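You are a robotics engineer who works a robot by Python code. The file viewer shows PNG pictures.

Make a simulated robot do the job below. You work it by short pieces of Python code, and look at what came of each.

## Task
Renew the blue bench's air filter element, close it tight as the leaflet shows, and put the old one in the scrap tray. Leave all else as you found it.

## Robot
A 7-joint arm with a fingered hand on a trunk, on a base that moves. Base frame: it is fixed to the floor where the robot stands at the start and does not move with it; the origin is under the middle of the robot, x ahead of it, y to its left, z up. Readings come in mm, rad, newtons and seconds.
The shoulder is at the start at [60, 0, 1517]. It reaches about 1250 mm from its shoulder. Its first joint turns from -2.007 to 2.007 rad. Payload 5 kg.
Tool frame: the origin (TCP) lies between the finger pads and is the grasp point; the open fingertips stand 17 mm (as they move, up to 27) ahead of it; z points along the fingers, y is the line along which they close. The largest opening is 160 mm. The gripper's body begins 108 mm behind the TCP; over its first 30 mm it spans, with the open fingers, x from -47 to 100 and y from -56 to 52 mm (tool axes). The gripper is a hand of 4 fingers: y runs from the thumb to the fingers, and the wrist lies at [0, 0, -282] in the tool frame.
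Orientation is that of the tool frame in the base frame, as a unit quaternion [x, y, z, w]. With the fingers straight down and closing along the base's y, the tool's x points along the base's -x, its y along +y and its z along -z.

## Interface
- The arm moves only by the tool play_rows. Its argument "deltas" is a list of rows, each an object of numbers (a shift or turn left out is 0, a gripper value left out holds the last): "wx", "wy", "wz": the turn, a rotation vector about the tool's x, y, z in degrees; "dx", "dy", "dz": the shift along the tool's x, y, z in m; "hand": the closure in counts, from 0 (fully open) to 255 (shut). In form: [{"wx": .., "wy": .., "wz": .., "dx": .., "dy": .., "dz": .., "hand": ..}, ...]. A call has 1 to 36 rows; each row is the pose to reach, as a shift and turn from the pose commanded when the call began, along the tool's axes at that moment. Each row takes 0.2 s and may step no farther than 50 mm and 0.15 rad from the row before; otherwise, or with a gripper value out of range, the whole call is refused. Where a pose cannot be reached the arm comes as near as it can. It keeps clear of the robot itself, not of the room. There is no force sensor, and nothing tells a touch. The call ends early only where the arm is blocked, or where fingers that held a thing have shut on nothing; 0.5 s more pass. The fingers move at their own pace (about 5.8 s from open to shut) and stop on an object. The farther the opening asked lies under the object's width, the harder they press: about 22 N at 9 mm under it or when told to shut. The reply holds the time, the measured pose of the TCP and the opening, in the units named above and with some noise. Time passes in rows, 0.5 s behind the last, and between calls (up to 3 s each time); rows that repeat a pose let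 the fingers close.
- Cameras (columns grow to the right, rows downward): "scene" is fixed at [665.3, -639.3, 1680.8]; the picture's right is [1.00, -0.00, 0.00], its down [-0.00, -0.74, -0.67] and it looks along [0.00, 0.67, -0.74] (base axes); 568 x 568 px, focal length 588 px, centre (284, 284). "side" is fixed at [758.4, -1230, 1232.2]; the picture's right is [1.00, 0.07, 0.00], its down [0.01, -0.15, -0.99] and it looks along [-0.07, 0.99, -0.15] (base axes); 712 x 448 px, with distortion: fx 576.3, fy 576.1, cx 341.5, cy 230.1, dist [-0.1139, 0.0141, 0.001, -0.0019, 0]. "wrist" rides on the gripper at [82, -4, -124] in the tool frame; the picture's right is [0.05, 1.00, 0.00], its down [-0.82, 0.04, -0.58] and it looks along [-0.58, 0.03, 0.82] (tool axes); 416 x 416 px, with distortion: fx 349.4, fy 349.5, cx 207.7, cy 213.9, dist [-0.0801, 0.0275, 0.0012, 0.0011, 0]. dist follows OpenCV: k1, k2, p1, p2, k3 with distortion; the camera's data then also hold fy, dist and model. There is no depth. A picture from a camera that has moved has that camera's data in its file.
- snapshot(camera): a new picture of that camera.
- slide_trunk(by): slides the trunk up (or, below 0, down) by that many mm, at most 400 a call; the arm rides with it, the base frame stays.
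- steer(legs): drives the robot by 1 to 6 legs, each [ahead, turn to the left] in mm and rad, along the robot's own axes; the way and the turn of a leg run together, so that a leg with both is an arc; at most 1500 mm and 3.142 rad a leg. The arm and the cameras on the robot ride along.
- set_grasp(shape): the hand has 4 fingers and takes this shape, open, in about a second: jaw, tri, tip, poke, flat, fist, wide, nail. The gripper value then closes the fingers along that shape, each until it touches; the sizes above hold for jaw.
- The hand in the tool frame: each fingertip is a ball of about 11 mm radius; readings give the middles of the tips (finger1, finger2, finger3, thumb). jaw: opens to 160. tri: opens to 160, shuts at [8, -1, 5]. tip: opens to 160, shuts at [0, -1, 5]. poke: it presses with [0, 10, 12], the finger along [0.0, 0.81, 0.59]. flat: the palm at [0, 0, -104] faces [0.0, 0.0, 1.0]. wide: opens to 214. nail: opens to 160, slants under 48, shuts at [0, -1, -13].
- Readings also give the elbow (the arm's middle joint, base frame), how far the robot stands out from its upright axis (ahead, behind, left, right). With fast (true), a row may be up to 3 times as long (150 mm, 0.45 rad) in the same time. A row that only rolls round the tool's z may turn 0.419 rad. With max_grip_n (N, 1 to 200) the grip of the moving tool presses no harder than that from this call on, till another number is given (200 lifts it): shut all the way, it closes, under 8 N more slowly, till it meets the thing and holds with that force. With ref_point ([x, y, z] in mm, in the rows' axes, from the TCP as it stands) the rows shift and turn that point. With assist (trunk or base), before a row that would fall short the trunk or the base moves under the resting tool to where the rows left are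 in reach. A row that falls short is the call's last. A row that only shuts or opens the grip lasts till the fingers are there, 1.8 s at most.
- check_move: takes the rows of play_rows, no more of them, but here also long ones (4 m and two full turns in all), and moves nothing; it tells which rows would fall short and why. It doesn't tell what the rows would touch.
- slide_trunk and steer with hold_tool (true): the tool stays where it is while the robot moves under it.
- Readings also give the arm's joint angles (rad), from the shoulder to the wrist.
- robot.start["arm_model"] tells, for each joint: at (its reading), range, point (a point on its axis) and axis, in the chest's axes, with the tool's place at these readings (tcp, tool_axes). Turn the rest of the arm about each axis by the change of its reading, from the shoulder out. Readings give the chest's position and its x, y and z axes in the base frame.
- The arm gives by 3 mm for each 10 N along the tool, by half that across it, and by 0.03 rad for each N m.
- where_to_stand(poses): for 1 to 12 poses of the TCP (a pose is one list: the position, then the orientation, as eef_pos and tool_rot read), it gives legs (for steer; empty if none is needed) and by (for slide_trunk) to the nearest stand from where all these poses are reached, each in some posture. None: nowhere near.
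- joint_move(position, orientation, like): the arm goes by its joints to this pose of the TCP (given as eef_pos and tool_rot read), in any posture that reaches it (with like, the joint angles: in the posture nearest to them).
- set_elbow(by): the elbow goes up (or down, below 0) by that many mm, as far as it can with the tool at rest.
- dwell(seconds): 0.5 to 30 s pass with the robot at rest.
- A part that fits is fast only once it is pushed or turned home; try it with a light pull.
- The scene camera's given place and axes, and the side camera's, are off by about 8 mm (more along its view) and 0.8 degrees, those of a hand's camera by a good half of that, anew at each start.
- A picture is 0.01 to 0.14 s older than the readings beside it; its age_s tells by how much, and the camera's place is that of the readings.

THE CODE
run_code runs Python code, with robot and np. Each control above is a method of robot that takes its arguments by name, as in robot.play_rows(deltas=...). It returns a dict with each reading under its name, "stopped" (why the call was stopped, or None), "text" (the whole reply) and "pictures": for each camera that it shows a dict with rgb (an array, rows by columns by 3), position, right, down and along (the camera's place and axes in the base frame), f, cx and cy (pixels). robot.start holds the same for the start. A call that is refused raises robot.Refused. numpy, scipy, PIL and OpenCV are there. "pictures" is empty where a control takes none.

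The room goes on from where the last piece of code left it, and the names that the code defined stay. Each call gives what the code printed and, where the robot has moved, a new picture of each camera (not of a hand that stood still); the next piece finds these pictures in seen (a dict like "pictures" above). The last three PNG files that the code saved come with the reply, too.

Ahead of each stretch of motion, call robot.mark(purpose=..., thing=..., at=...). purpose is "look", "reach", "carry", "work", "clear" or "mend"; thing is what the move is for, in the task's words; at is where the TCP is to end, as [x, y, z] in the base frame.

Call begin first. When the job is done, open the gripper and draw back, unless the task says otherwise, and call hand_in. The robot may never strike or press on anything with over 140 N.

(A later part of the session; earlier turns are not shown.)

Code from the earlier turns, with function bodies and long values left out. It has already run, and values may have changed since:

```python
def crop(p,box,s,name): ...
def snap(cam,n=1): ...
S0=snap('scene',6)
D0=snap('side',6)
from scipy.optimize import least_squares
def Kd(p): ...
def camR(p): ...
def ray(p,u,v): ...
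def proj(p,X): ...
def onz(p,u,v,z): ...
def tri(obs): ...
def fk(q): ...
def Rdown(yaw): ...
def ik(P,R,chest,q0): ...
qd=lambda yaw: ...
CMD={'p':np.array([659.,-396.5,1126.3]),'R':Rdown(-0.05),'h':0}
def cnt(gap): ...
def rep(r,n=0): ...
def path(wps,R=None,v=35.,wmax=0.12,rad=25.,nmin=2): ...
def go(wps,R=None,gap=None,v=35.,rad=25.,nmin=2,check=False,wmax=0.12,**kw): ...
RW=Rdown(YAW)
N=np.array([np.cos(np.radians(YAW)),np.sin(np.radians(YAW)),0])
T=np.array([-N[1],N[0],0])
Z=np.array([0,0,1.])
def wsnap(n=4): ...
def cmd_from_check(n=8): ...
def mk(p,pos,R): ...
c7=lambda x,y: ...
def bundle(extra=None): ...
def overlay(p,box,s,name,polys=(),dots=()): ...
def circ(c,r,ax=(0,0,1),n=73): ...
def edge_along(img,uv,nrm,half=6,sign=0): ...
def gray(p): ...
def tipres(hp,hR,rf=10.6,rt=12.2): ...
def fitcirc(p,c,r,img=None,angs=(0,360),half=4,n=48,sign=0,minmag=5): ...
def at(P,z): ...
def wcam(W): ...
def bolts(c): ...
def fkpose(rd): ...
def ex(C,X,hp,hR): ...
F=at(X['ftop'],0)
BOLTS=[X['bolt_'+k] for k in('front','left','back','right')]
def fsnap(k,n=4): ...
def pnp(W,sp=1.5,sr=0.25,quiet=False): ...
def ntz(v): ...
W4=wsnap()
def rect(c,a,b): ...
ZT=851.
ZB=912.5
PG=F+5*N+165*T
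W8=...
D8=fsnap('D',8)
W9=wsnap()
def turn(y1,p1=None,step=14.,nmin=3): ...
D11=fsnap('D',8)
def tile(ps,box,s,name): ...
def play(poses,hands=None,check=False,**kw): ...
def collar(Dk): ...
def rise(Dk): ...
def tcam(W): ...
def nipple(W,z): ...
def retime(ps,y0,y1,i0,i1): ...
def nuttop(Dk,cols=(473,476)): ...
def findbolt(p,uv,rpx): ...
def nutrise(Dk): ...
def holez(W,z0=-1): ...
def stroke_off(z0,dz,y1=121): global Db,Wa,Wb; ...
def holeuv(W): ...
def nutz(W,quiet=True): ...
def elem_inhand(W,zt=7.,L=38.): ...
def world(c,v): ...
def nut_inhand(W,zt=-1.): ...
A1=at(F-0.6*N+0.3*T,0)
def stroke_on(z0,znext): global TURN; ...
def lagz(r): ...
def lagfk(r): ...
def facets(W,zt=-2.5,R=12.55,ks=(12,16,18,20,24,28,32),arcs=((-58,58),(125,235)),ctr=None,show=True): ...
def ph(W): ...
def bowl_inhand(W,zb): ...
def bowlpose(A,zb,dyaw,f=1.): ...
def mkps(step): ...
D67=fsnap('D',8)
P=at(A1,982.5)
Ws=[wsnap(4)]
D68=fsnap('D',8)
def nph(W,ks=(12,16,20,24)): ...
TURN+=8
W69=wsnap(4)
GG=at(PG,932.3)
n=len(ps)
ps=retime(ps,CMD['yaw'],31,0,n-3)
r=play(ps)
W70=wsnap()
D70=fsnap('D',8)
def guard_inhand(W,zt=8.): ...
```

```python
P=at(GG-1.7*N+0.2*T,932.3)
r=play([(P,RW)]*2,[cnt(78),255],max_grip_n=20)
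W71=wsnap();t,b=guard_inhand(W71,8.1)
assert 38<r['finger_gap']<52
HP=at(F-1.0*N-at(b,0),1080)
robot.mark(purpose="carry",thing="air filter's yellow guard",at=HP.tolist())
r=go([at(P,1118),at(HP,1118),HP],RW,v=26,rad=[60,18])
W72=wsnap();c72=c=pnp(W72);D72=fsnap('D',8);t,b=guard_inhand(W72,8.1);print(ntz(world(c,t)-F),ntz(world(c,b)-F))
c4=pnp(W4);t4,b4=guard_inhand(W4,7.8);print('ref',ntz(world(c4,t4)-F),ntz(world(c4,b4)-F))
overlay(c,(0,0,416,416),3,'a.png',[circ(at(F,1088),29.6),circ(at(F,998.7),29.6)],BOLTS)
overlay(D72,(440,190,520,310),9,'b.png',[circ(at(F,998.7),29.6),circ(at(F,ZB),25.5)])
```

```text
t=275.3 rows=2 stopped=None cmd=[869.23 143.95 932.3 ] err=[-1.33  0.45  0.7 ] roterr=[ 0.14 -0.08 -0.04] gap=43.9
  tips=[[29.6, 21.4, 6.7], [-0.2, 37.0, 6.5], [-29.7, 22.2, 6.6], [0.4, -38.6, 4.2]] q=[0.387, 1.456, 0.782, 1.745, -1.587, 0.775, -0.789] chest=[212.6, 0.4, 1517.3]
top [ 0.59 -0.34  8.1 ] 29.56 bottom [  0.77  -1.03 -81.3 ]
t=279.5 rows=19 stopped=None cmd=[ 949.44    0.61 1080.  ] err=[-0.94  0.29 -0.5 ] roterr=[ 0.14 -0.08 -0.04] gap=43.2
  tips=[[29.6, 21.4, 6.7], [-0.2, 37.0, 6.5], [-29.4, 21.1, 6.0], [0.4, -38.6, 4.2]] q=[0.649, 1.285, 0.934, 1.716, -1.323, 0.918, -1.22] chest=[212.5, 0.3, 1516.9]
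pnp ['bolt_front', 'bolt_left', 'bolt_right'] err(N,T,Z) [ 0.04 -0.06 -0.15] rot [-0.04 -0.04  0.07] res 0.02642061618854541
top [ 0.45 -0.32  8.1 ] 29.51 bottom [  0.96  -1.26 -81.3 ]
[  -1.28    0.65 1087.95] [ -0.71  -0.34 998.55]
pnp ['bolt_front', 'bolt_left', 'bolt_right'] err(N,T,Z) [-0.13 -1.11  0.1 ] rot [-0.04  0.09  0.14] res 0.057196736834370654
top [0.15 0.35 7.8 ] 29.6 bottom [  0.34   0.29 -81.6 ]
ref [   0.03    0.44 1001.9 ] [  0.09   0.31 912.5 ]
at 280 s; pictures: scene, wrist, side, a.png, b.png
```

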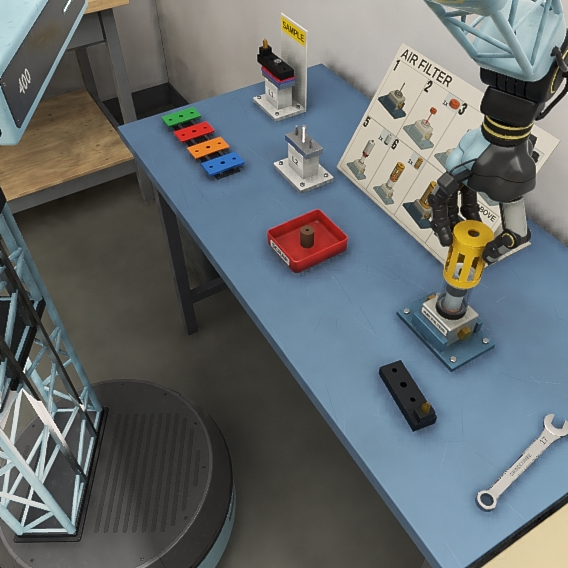

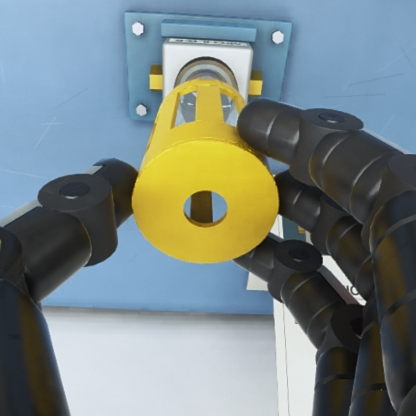

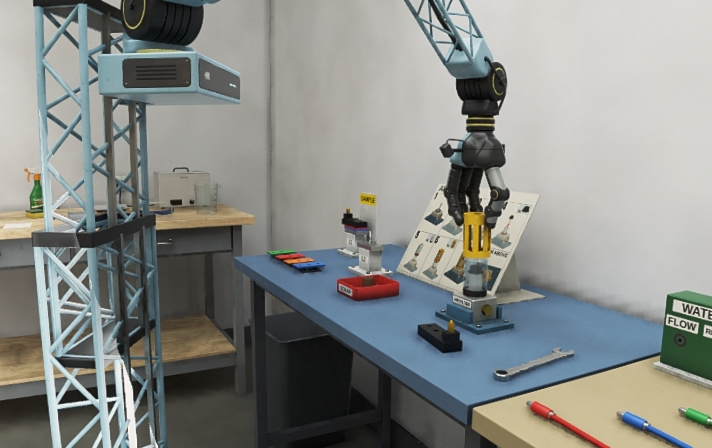

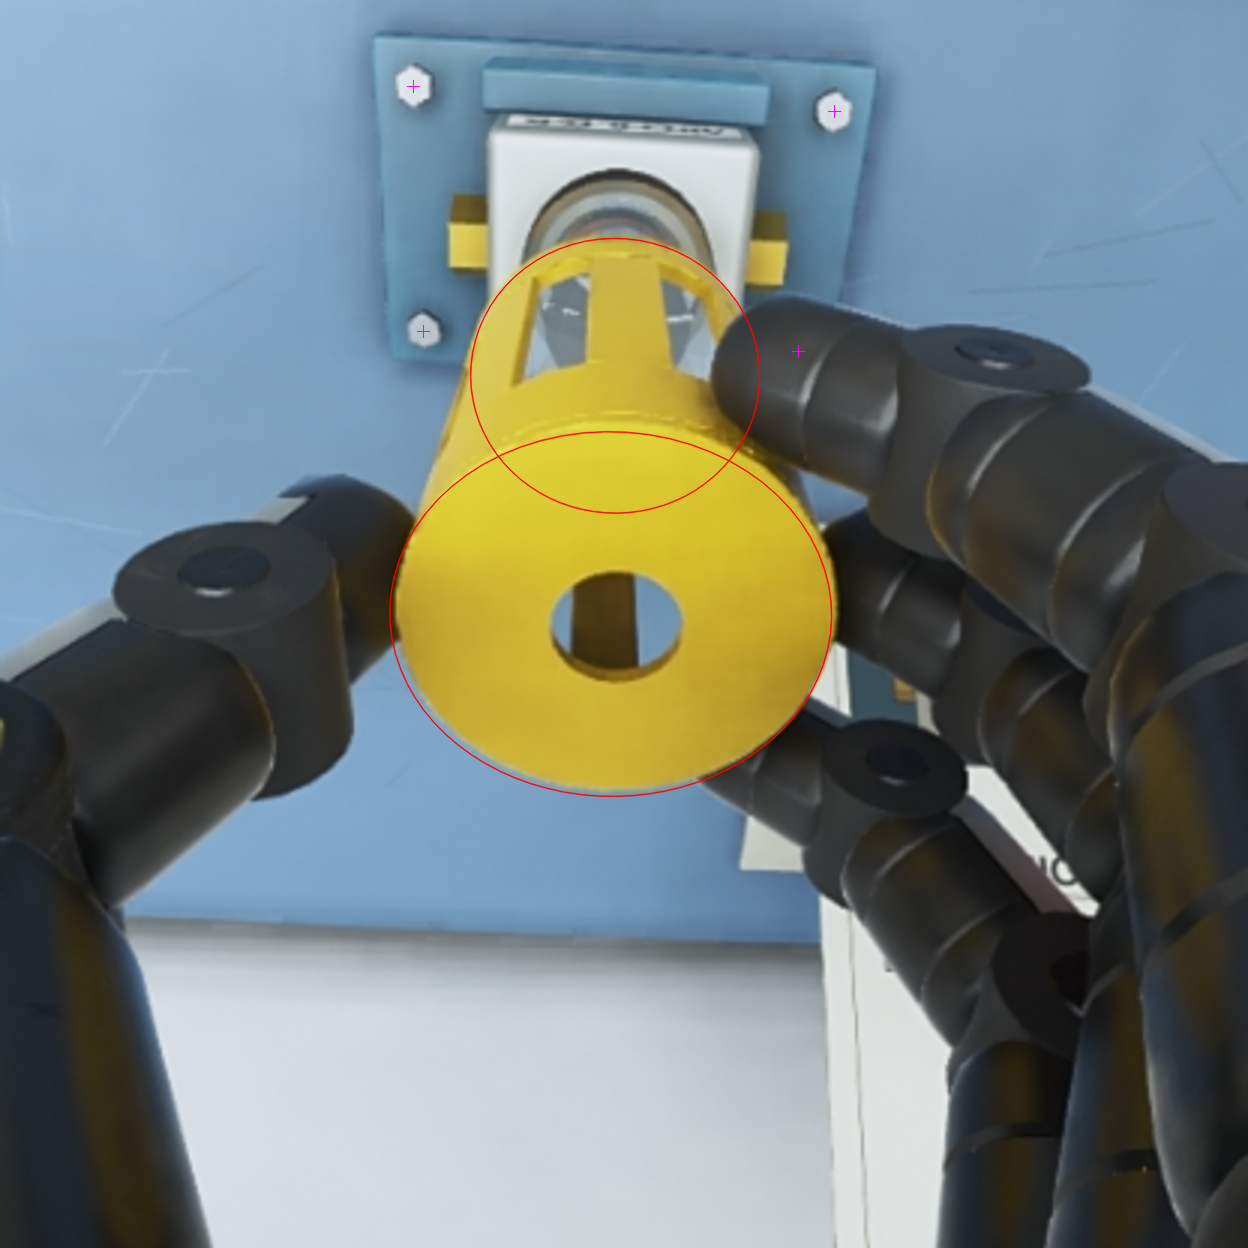

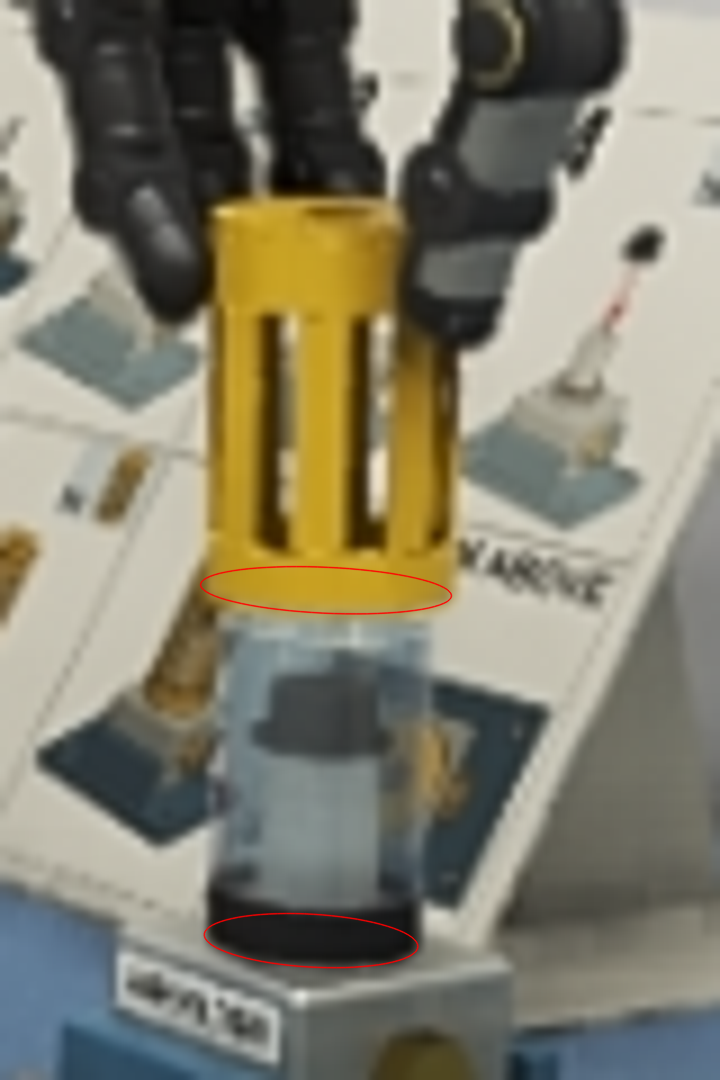

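```python
IP=HP+0.65*N+0.6*T
robot.mark(purpose="carry",thing="air filter's yellow guard",at=at(IP,993).tolist())
r=play([(at(IP,z),RW) for z in (1078,1075,1072,1069,1065,1061)])
W73=wsnap();c=pnp(W73,sp=3);t,b=guard_inhand(W73,8.1);print(ntz(world(c,t)-F),ntz(world(c,b)-F))
assert c['tp'][2]<1063 and r['eef_pos'][2]<1063.5
r=go([at(IP-0.3*T-0.2*N,992.6)],RW,v=11)
W74=wsnap();c=pnp(W74,sp=3);t,b=guard_inhand(W74,8.1);print(ntz(world(c,t)-F),ntz(world(c,b)-F));D74=fsnap('D',8)
tile([W4,W74],(120,50,300,275),4,'a.png')
tile([D0,D74],(450,235,505,310),12,'b.png')
```

```text
t=281.1 rows=6 stopped=None cmd=[ 949.69    1.46 1061.  ] err=[-0.29 -1.36  0.3 ] roterr=[ 0.    0.   -0.04] gap=43.2
  tips=[[29.6, 21.4, 6.7], [-0.2, 37.0, 6.5], [-29.4, 21.1, 6.0], [0.4, -38.6, 4.2]] q=[0.637, 1.306, 0.909, 1.703, -1.337, 0.899, -1.215] chest=[213.2, 1.1, 1515.9]
pnp ['bolt_front', 'bolt_left', 'bolt_right'] err(N,T,Z) [-0.17 -0.57 -0.25] rot [-0.06 -0.07  0.08] res 0.10174079863234908
top [ 0.42 -0.33  8.1 ] 29.52 bottom [ -0.75   0.4  -81.3 ]
[  -0.88    0.74 1068.85] [ -1.94   1.37 979.45]
t=283.1 rows=9 stopped=None cmd=[949.67   1.1  992.6 ] err=[ 0.63 -1.3   2.1 ] roterr=[ 0.25 -0.05 -0.04] gap=43.2
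  tips=[[29.6, 21.4, 6.7], [-0.2, 37.0, 6.5], [-29.4, 21.1, 6.0], [0.4, -38.6, 4.2]] q=[0.606, 1.405, 0.857, 1.639, -1.407, 0.855, -1.199] chest=[211.6, 1.0, 1516.7]
pnp ['bolt_front', 'bolt_left', 'bolt_right'] err(N,T,Z) [ 0.78 -0.27  1.11] rot [-0.01 -0.01  0.08] res 0.025141294832025096
top [ 0.81 -0.31  8.1 ] 29.55 bottom [  0.72  -0.58 -81.3 ]
[   0.27    0.75 1001.81] [  0.18   0.46 912.41]
at 283 s; pictures: scene, wrist, side, a.png, b.png
```

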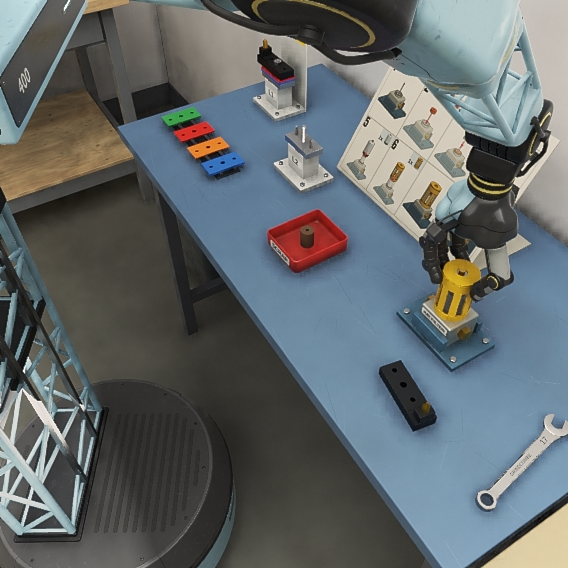

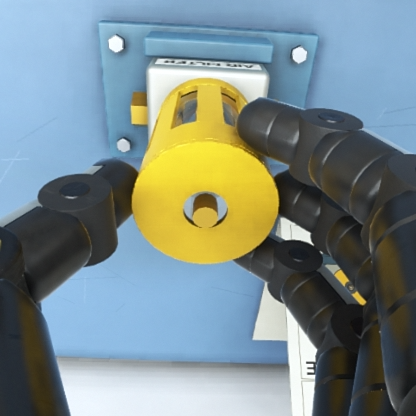

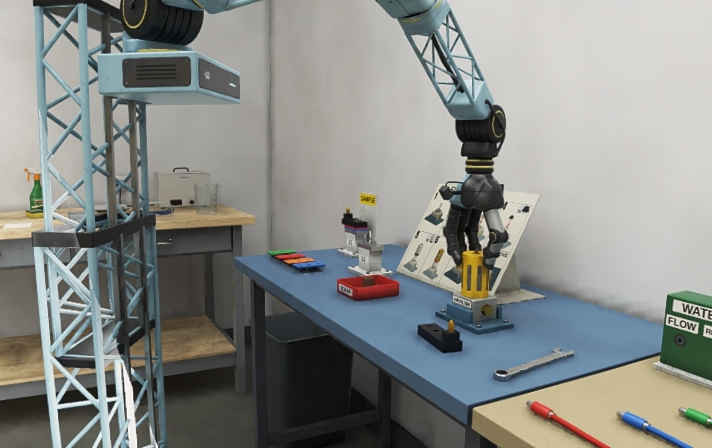

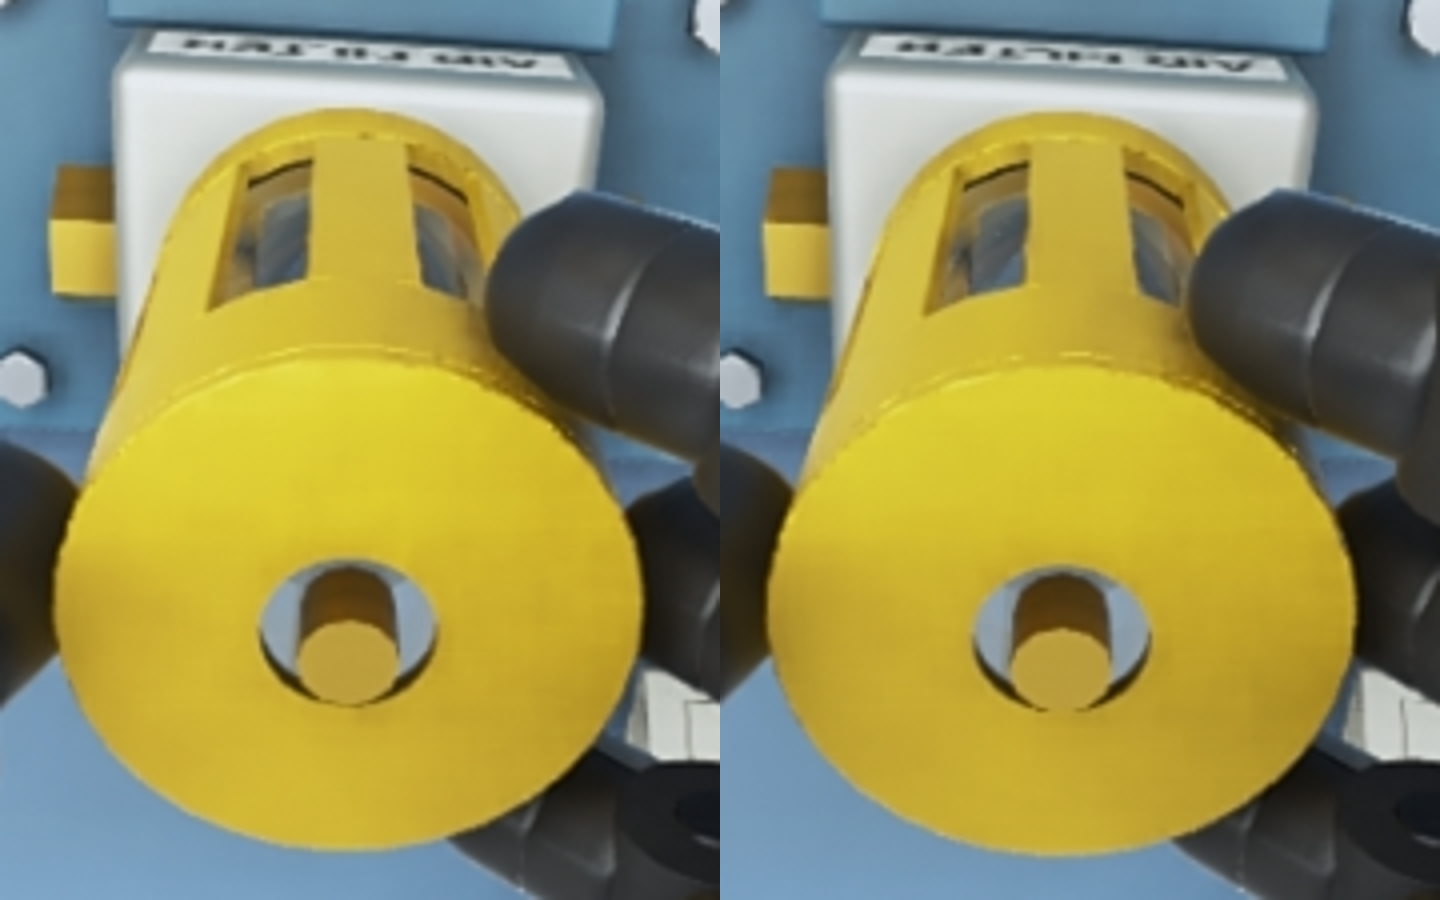

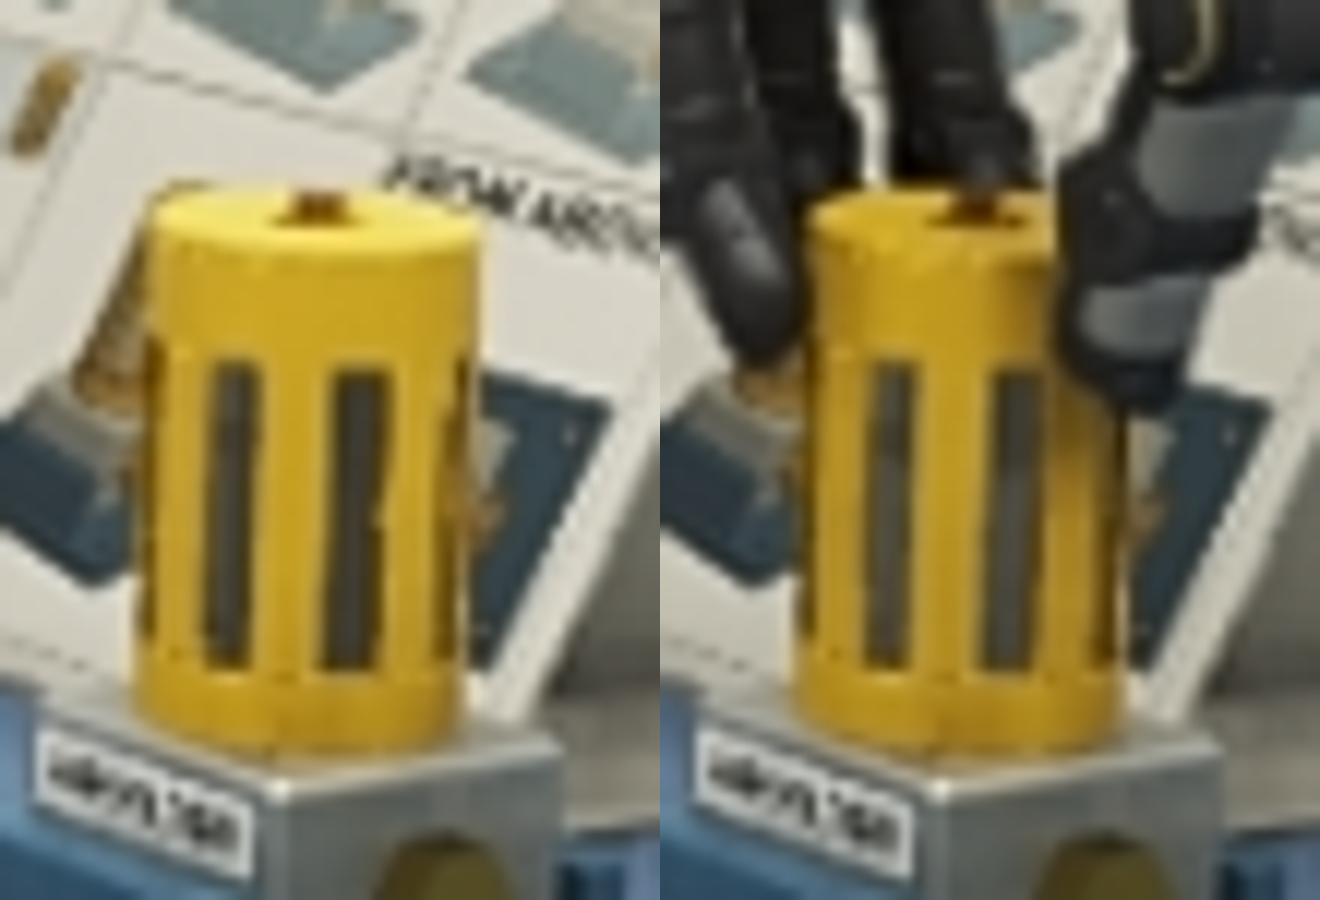

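```python
P=CMD['p'].copy()
robot.mark(purpose="work",thing="air filter's yellow guard",at=at(P,988).tolist())
r=play([(at(P,z),RW) for z in (991,989.2,987.8)])
W75=wsnap();c=pnp(W75,sp=5);t,b=guard_inhand(W75,8.1);print(ntz(world(c,t)-F))
r=play([(at(P,z),RW) for z in (990.5,993.5,995,995.8)])
W76=wsnap();c=pnp(W76,sp=5);t,b=guard_inhand(W76,8.1);print(ntz(world(c,t)-F));D76=fsnap('D',8)
tile([W74,W75,W76],(160,170,250,245),5,'a.png')
tile([D74,D76],(450,235,505,310),12,'b.png')
```

```text
t=284.1 rows=3 stopped=None cmd=[949.67   1.1  987.8 ] err=[-0.37 -1.8   7.3 ] roterr=[ 0.25 -0.05 -0.04] gap=43.5
  tips=[[30.4, 19.8, 5.2], [-0.2, 37.0, 6.5], [-29.4, 21.1, 6.0], [0.4, -38.6, 4.2]] q=[0.604, 1.405, 0.855, 1.635, -1.407, 0.852, -1.199] chest=[210.9, 0.2, 1518.3]
pnp ['bolt_front', 'bolt_left', 'bolt_right'] err(N,T,Z) [ 1.06 -0.31  5.17] rot [-0.01 -0.    0.08] res 0.055490109503608664
top [ 1.2  -0.36  8.1 ] 29.73 bottom [  0.69  -0.62 -81.3 ]
[   0.94    0.66 1001.07]
t=285.1 rows=4 stopped=None cmd=[949.67   1.1  995.8 ] err=[-0.77 -1.   -1.3 ] roterr=[ 0.    0.   -0.04] gap=43.5
  tips=[[30.4, 19.8, 5.2], [-0.2, 37.0, 6.5], [-29.4, 21.1, 6.0], [0.4, -40.0, 4.7]] q=[0.604, 1.4, 0.853, 1.641, -1.405, 0.852, -1.197] chest=[213.3, 0.5, 1517.1]
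pnp ['bolt_front', 'bolt_left', 'bolt_right'] err(N,T,Z) [ 0.73 -0.38 -1.85] rot [-0.01  0.01  0.08] res 0.017123392923423353
top [ 0.68 -0.43  8.1 ] 29.53 bottom [  0.73  -0.62 -81.3 ]
[   0.1     0.52 1002.05]
at 285 s; pictures: scene, wrist, side, a.png, b.png
```

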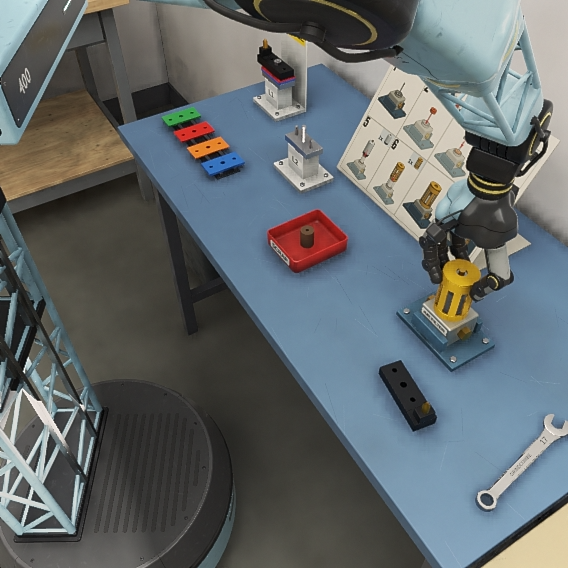

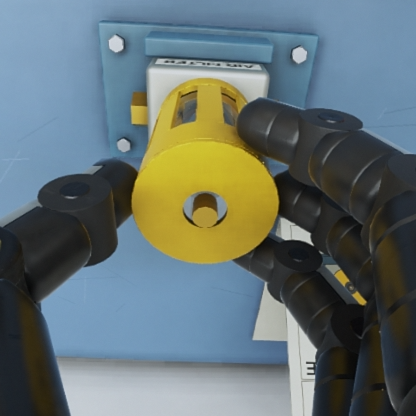

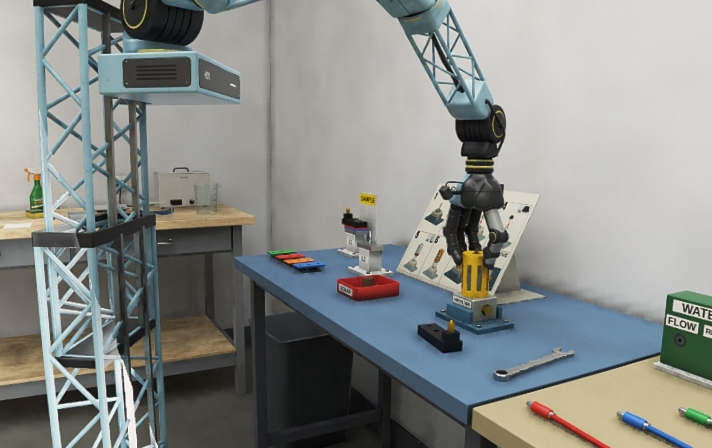

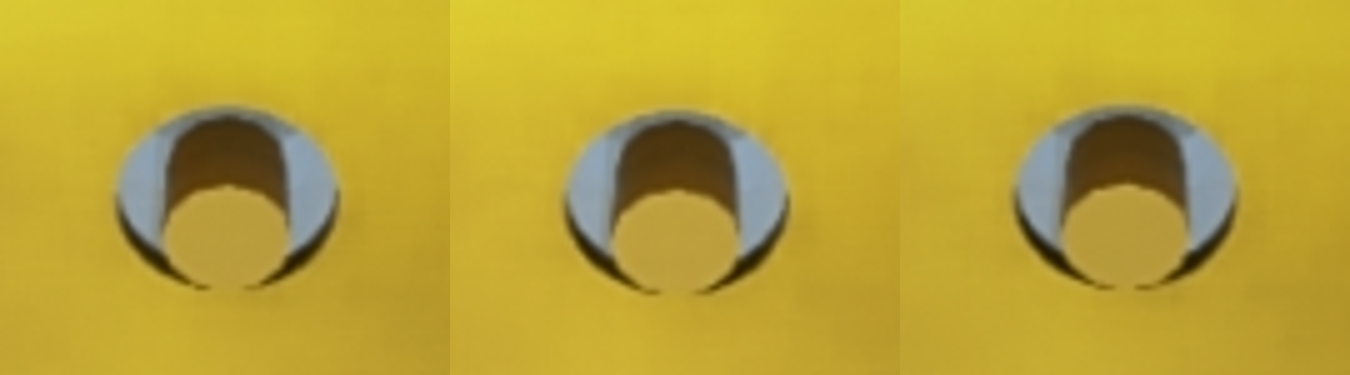

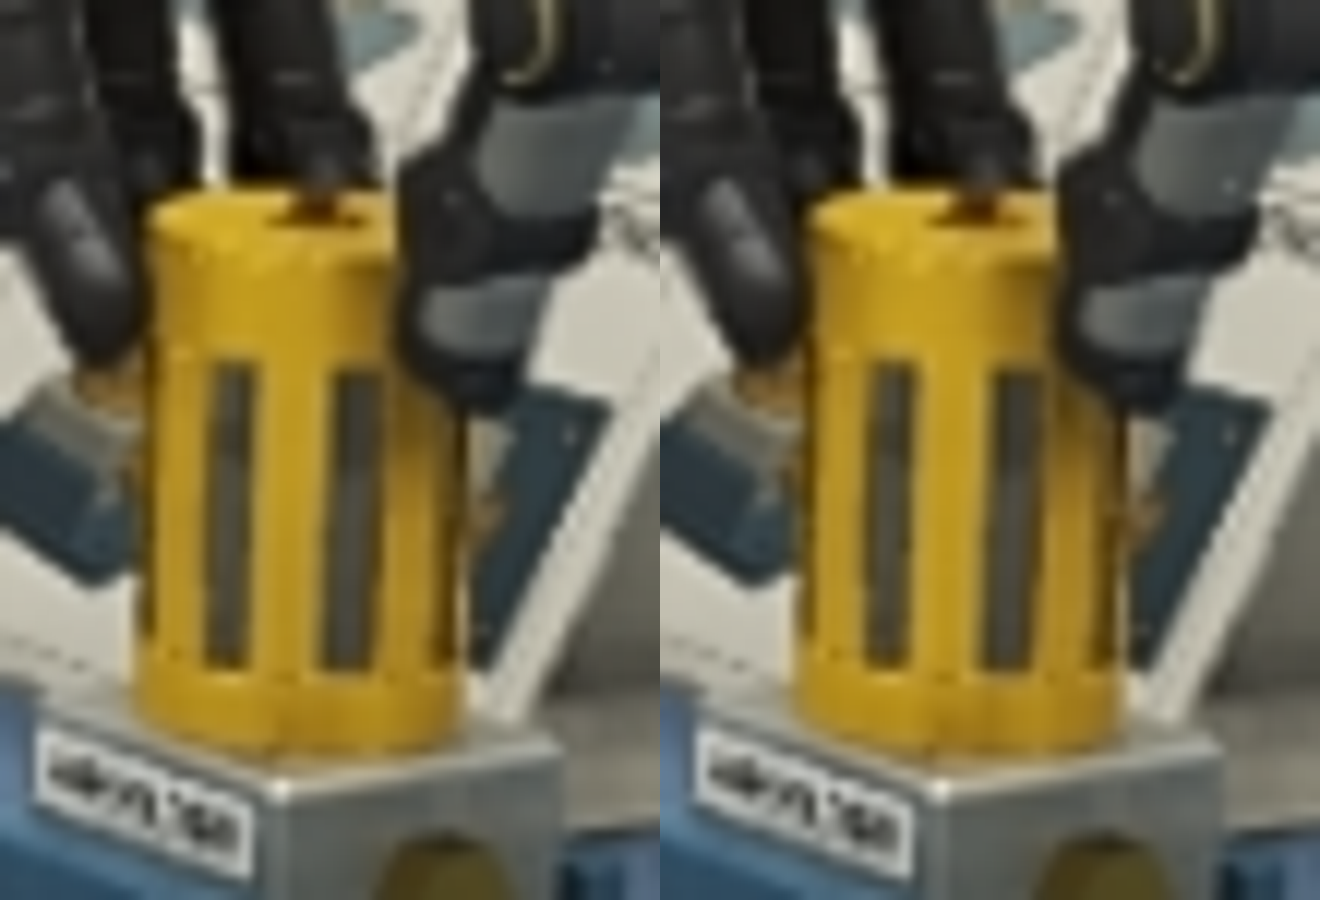

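```python
END=at(F-150*N-40*T,1130)
robot.mark(purpose="clear",thing="air filter's yellow guard",at=END.tolist())
r=play([(at(P,993.6),RW)]*2,[255,cnt(84)]);assert r['finger_gap']>70
r=go([at(P,1085),END],RW,gap=160,v=30,rad=[35])
W77=wsnap();S77=fsnap('S',6);D77=fsnap('D',6)
tile([S0,S77],(100,0,568,568),2,'a.png')
tile([D0,D77],(450,235,505,310),12,'b.png')
crop(W77,(0,0,416,416),3,'c.png')
```

```text
t=287.2 rows=2 stopped=None cmd=[949.67   1.1  993.6 ] err=[ 0.53 -1.3   0.4 ] roterr=[ 0.14 -0.08 -0.04] gap=85.9
  tips=[[29.7, 52.4, 5.6], [0.2, 54.2, 6.2], [-31.0, 51.7, 6.0], [0.4, -56.0, 4.2]] q=[0.602, 1.401, 0.852, 1.639, -1.407, 0.85, -1.196] chest=[213.2, 0.6, 1517.3]
t=289.7 rows=11 stopped=None cmd=[ 843.52 -110.9  1130.  ] err=[ 0.38 -0.8   1.1 ] roterr=[ 0.17 -0.19  0.1 ] gap=159.6
  tips=[[30.1, 91.2, 7.0], [0.6, 89.7, 5.5], [-30.2, 91.2, 6.3], [-0.7, -93.0, 3.6]] q=[0.93, 1.127, 0.946, 2.002, -1.347, 0.846, -1.267] chest=[212.5, 0.1, 1517.9]
at 290 s; pictures: scene, wrist, side, a.png, b.png, c.png
```

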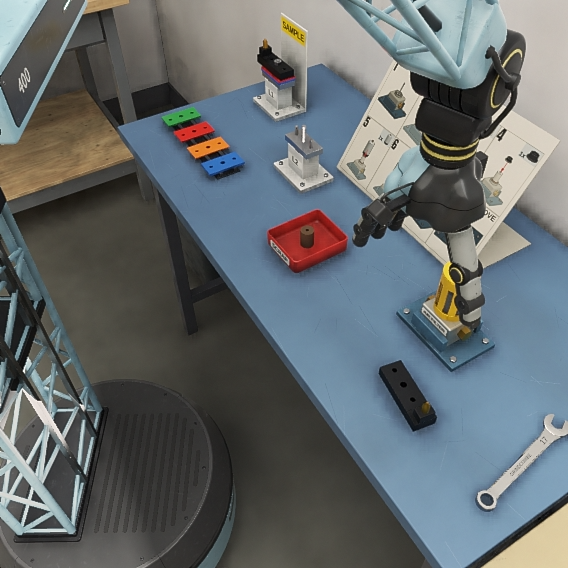

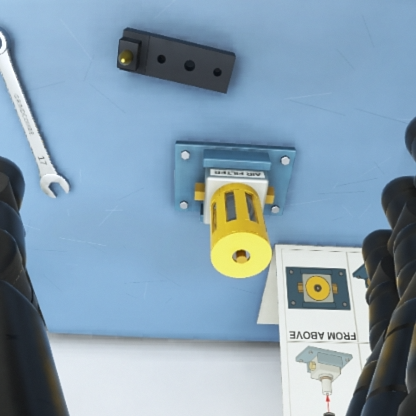

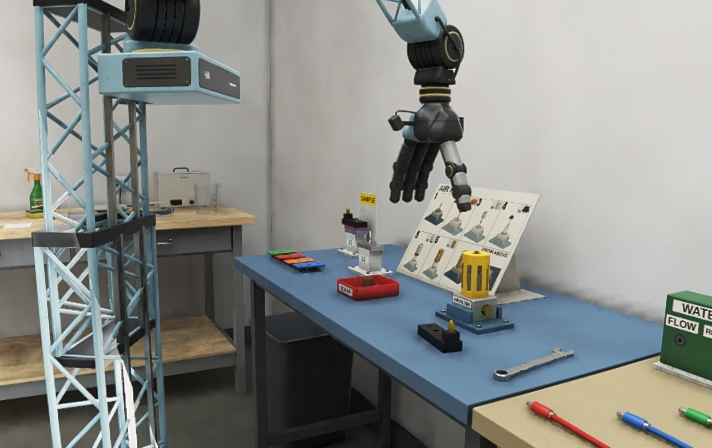

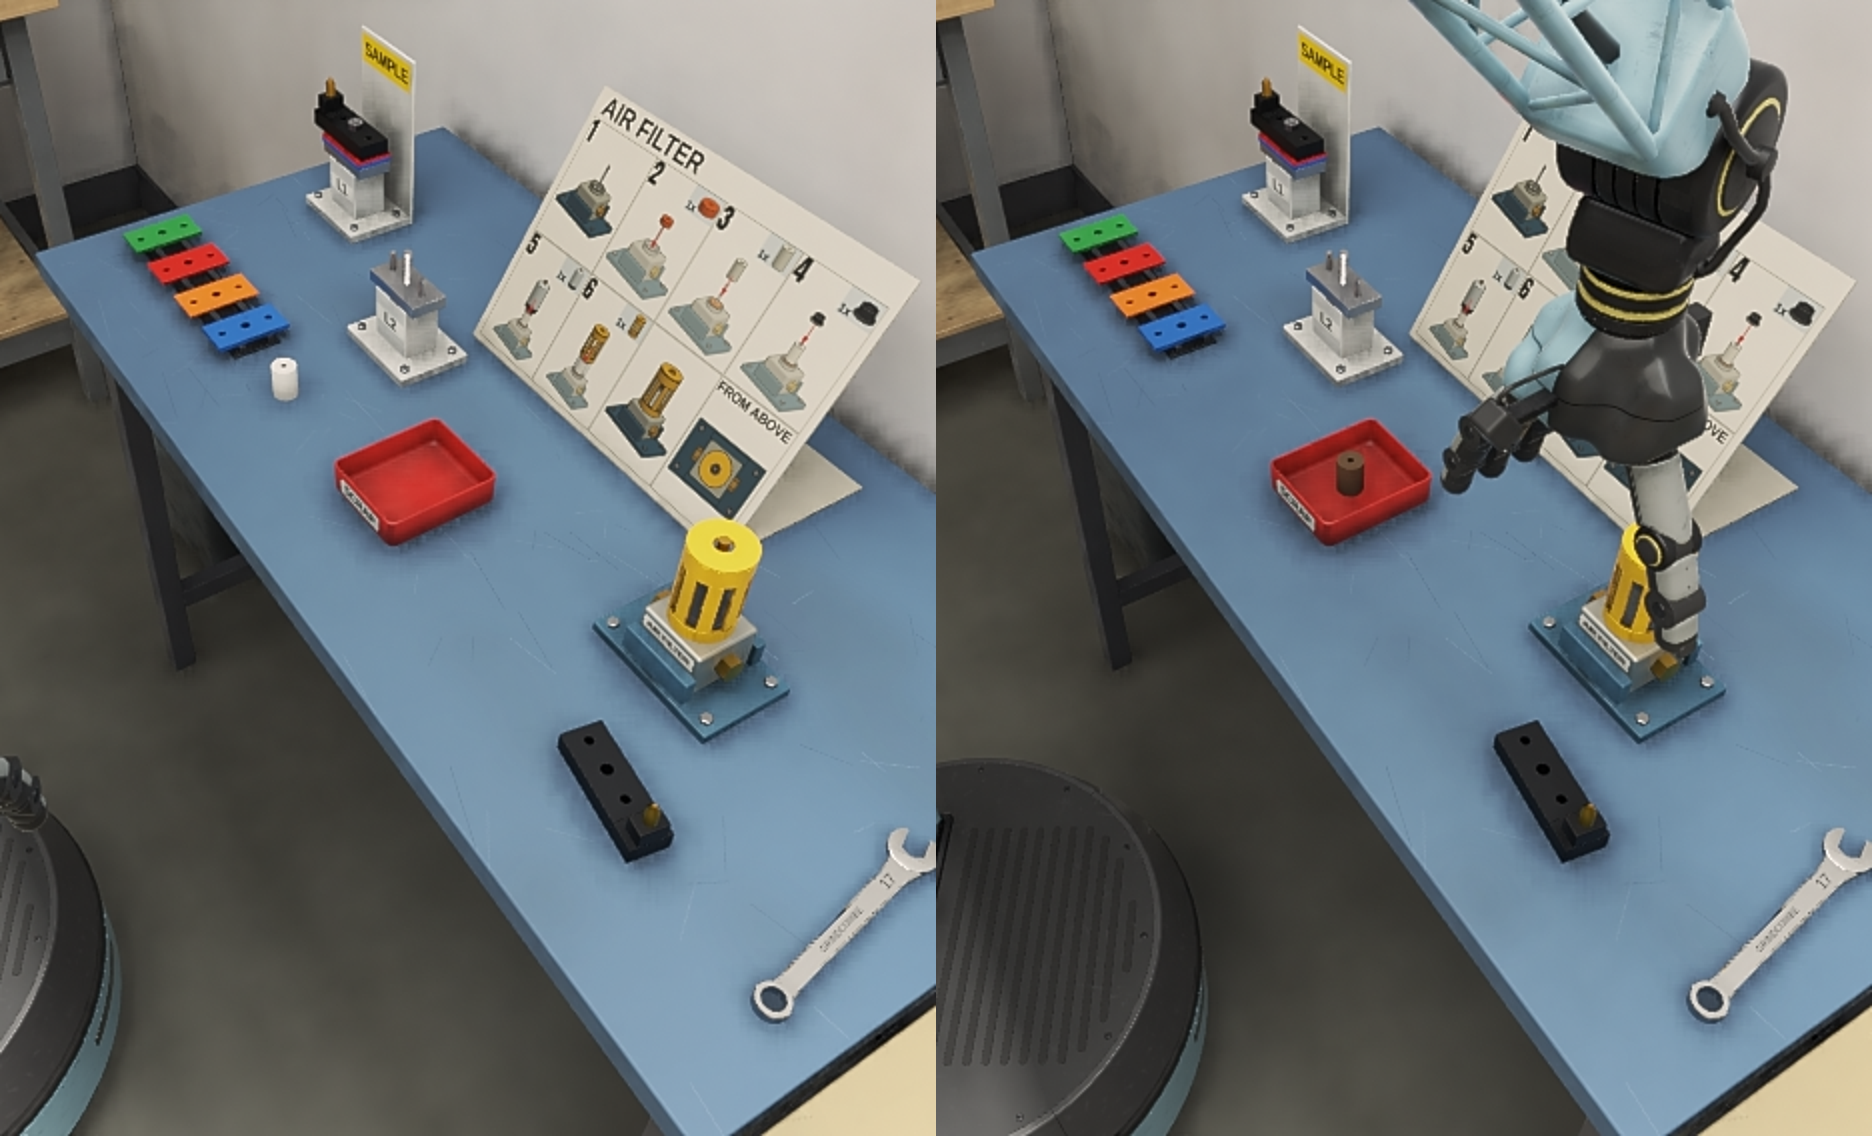

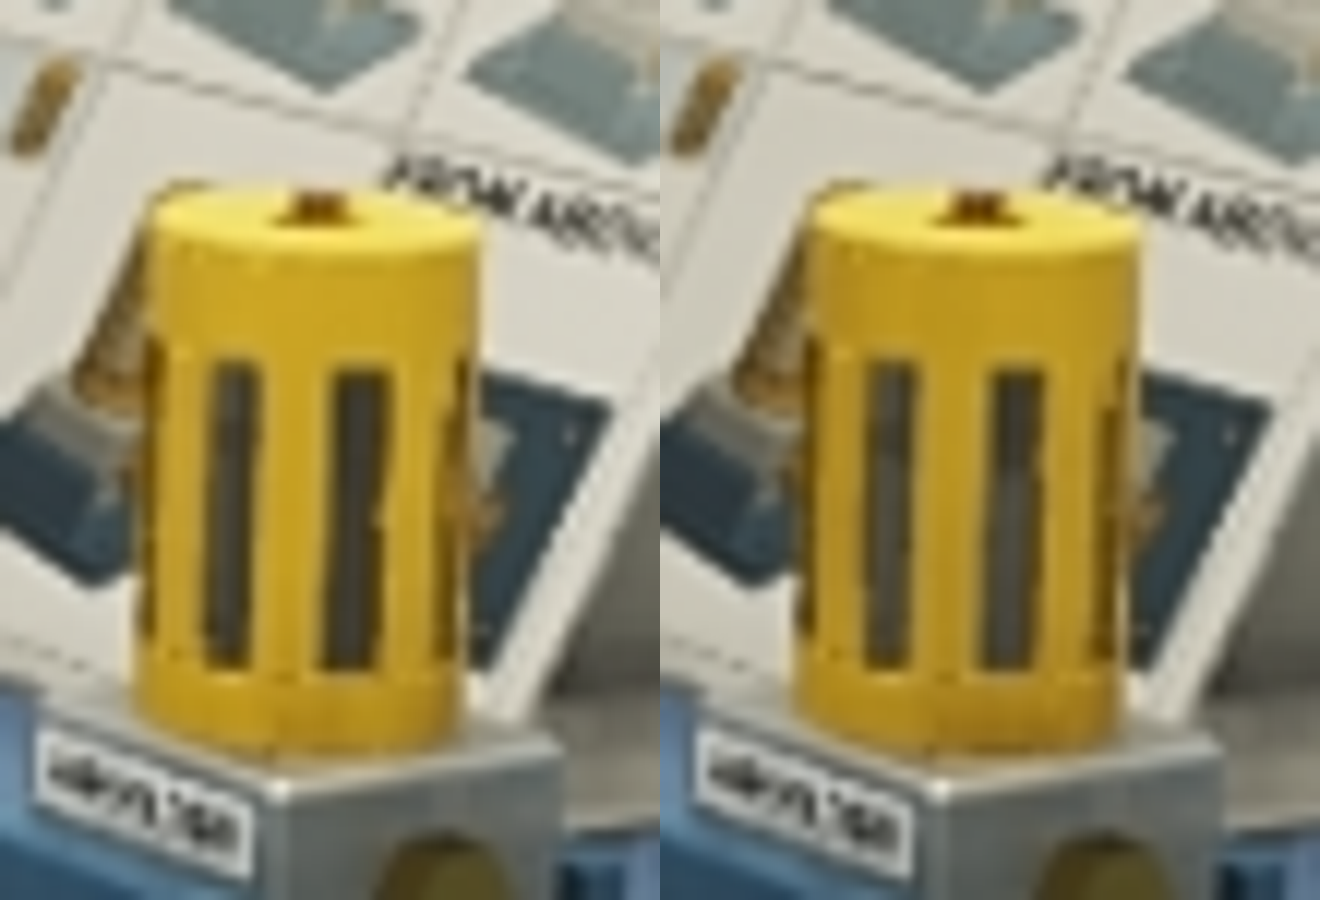

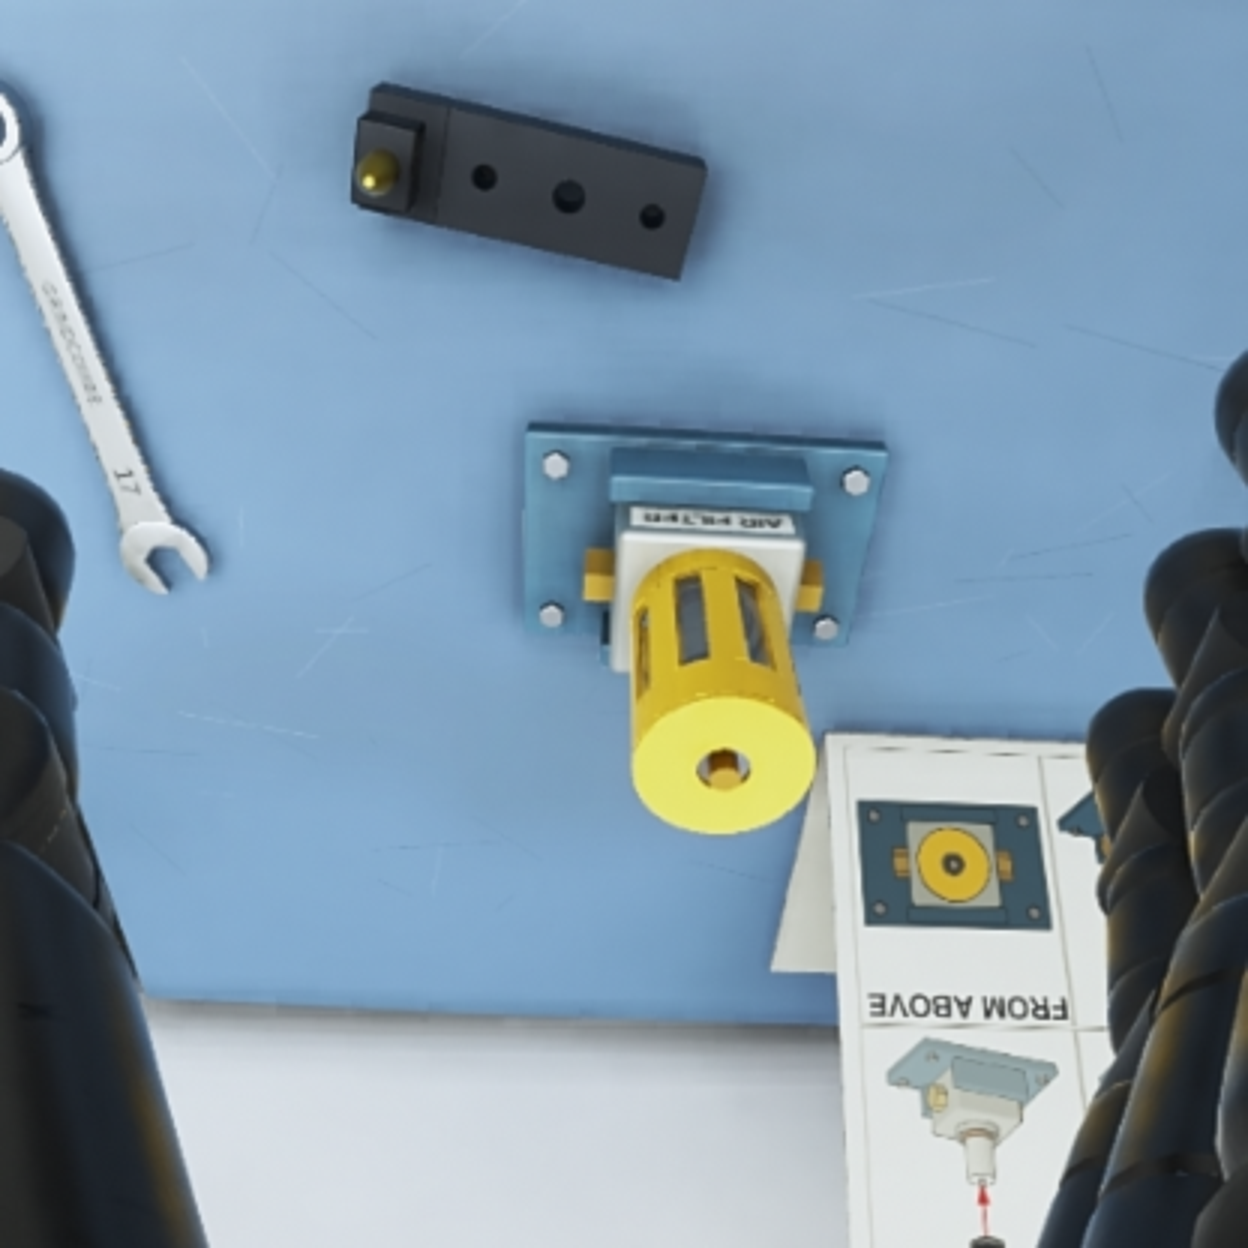

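Request:
hand_in()

```text
Handed in.
```

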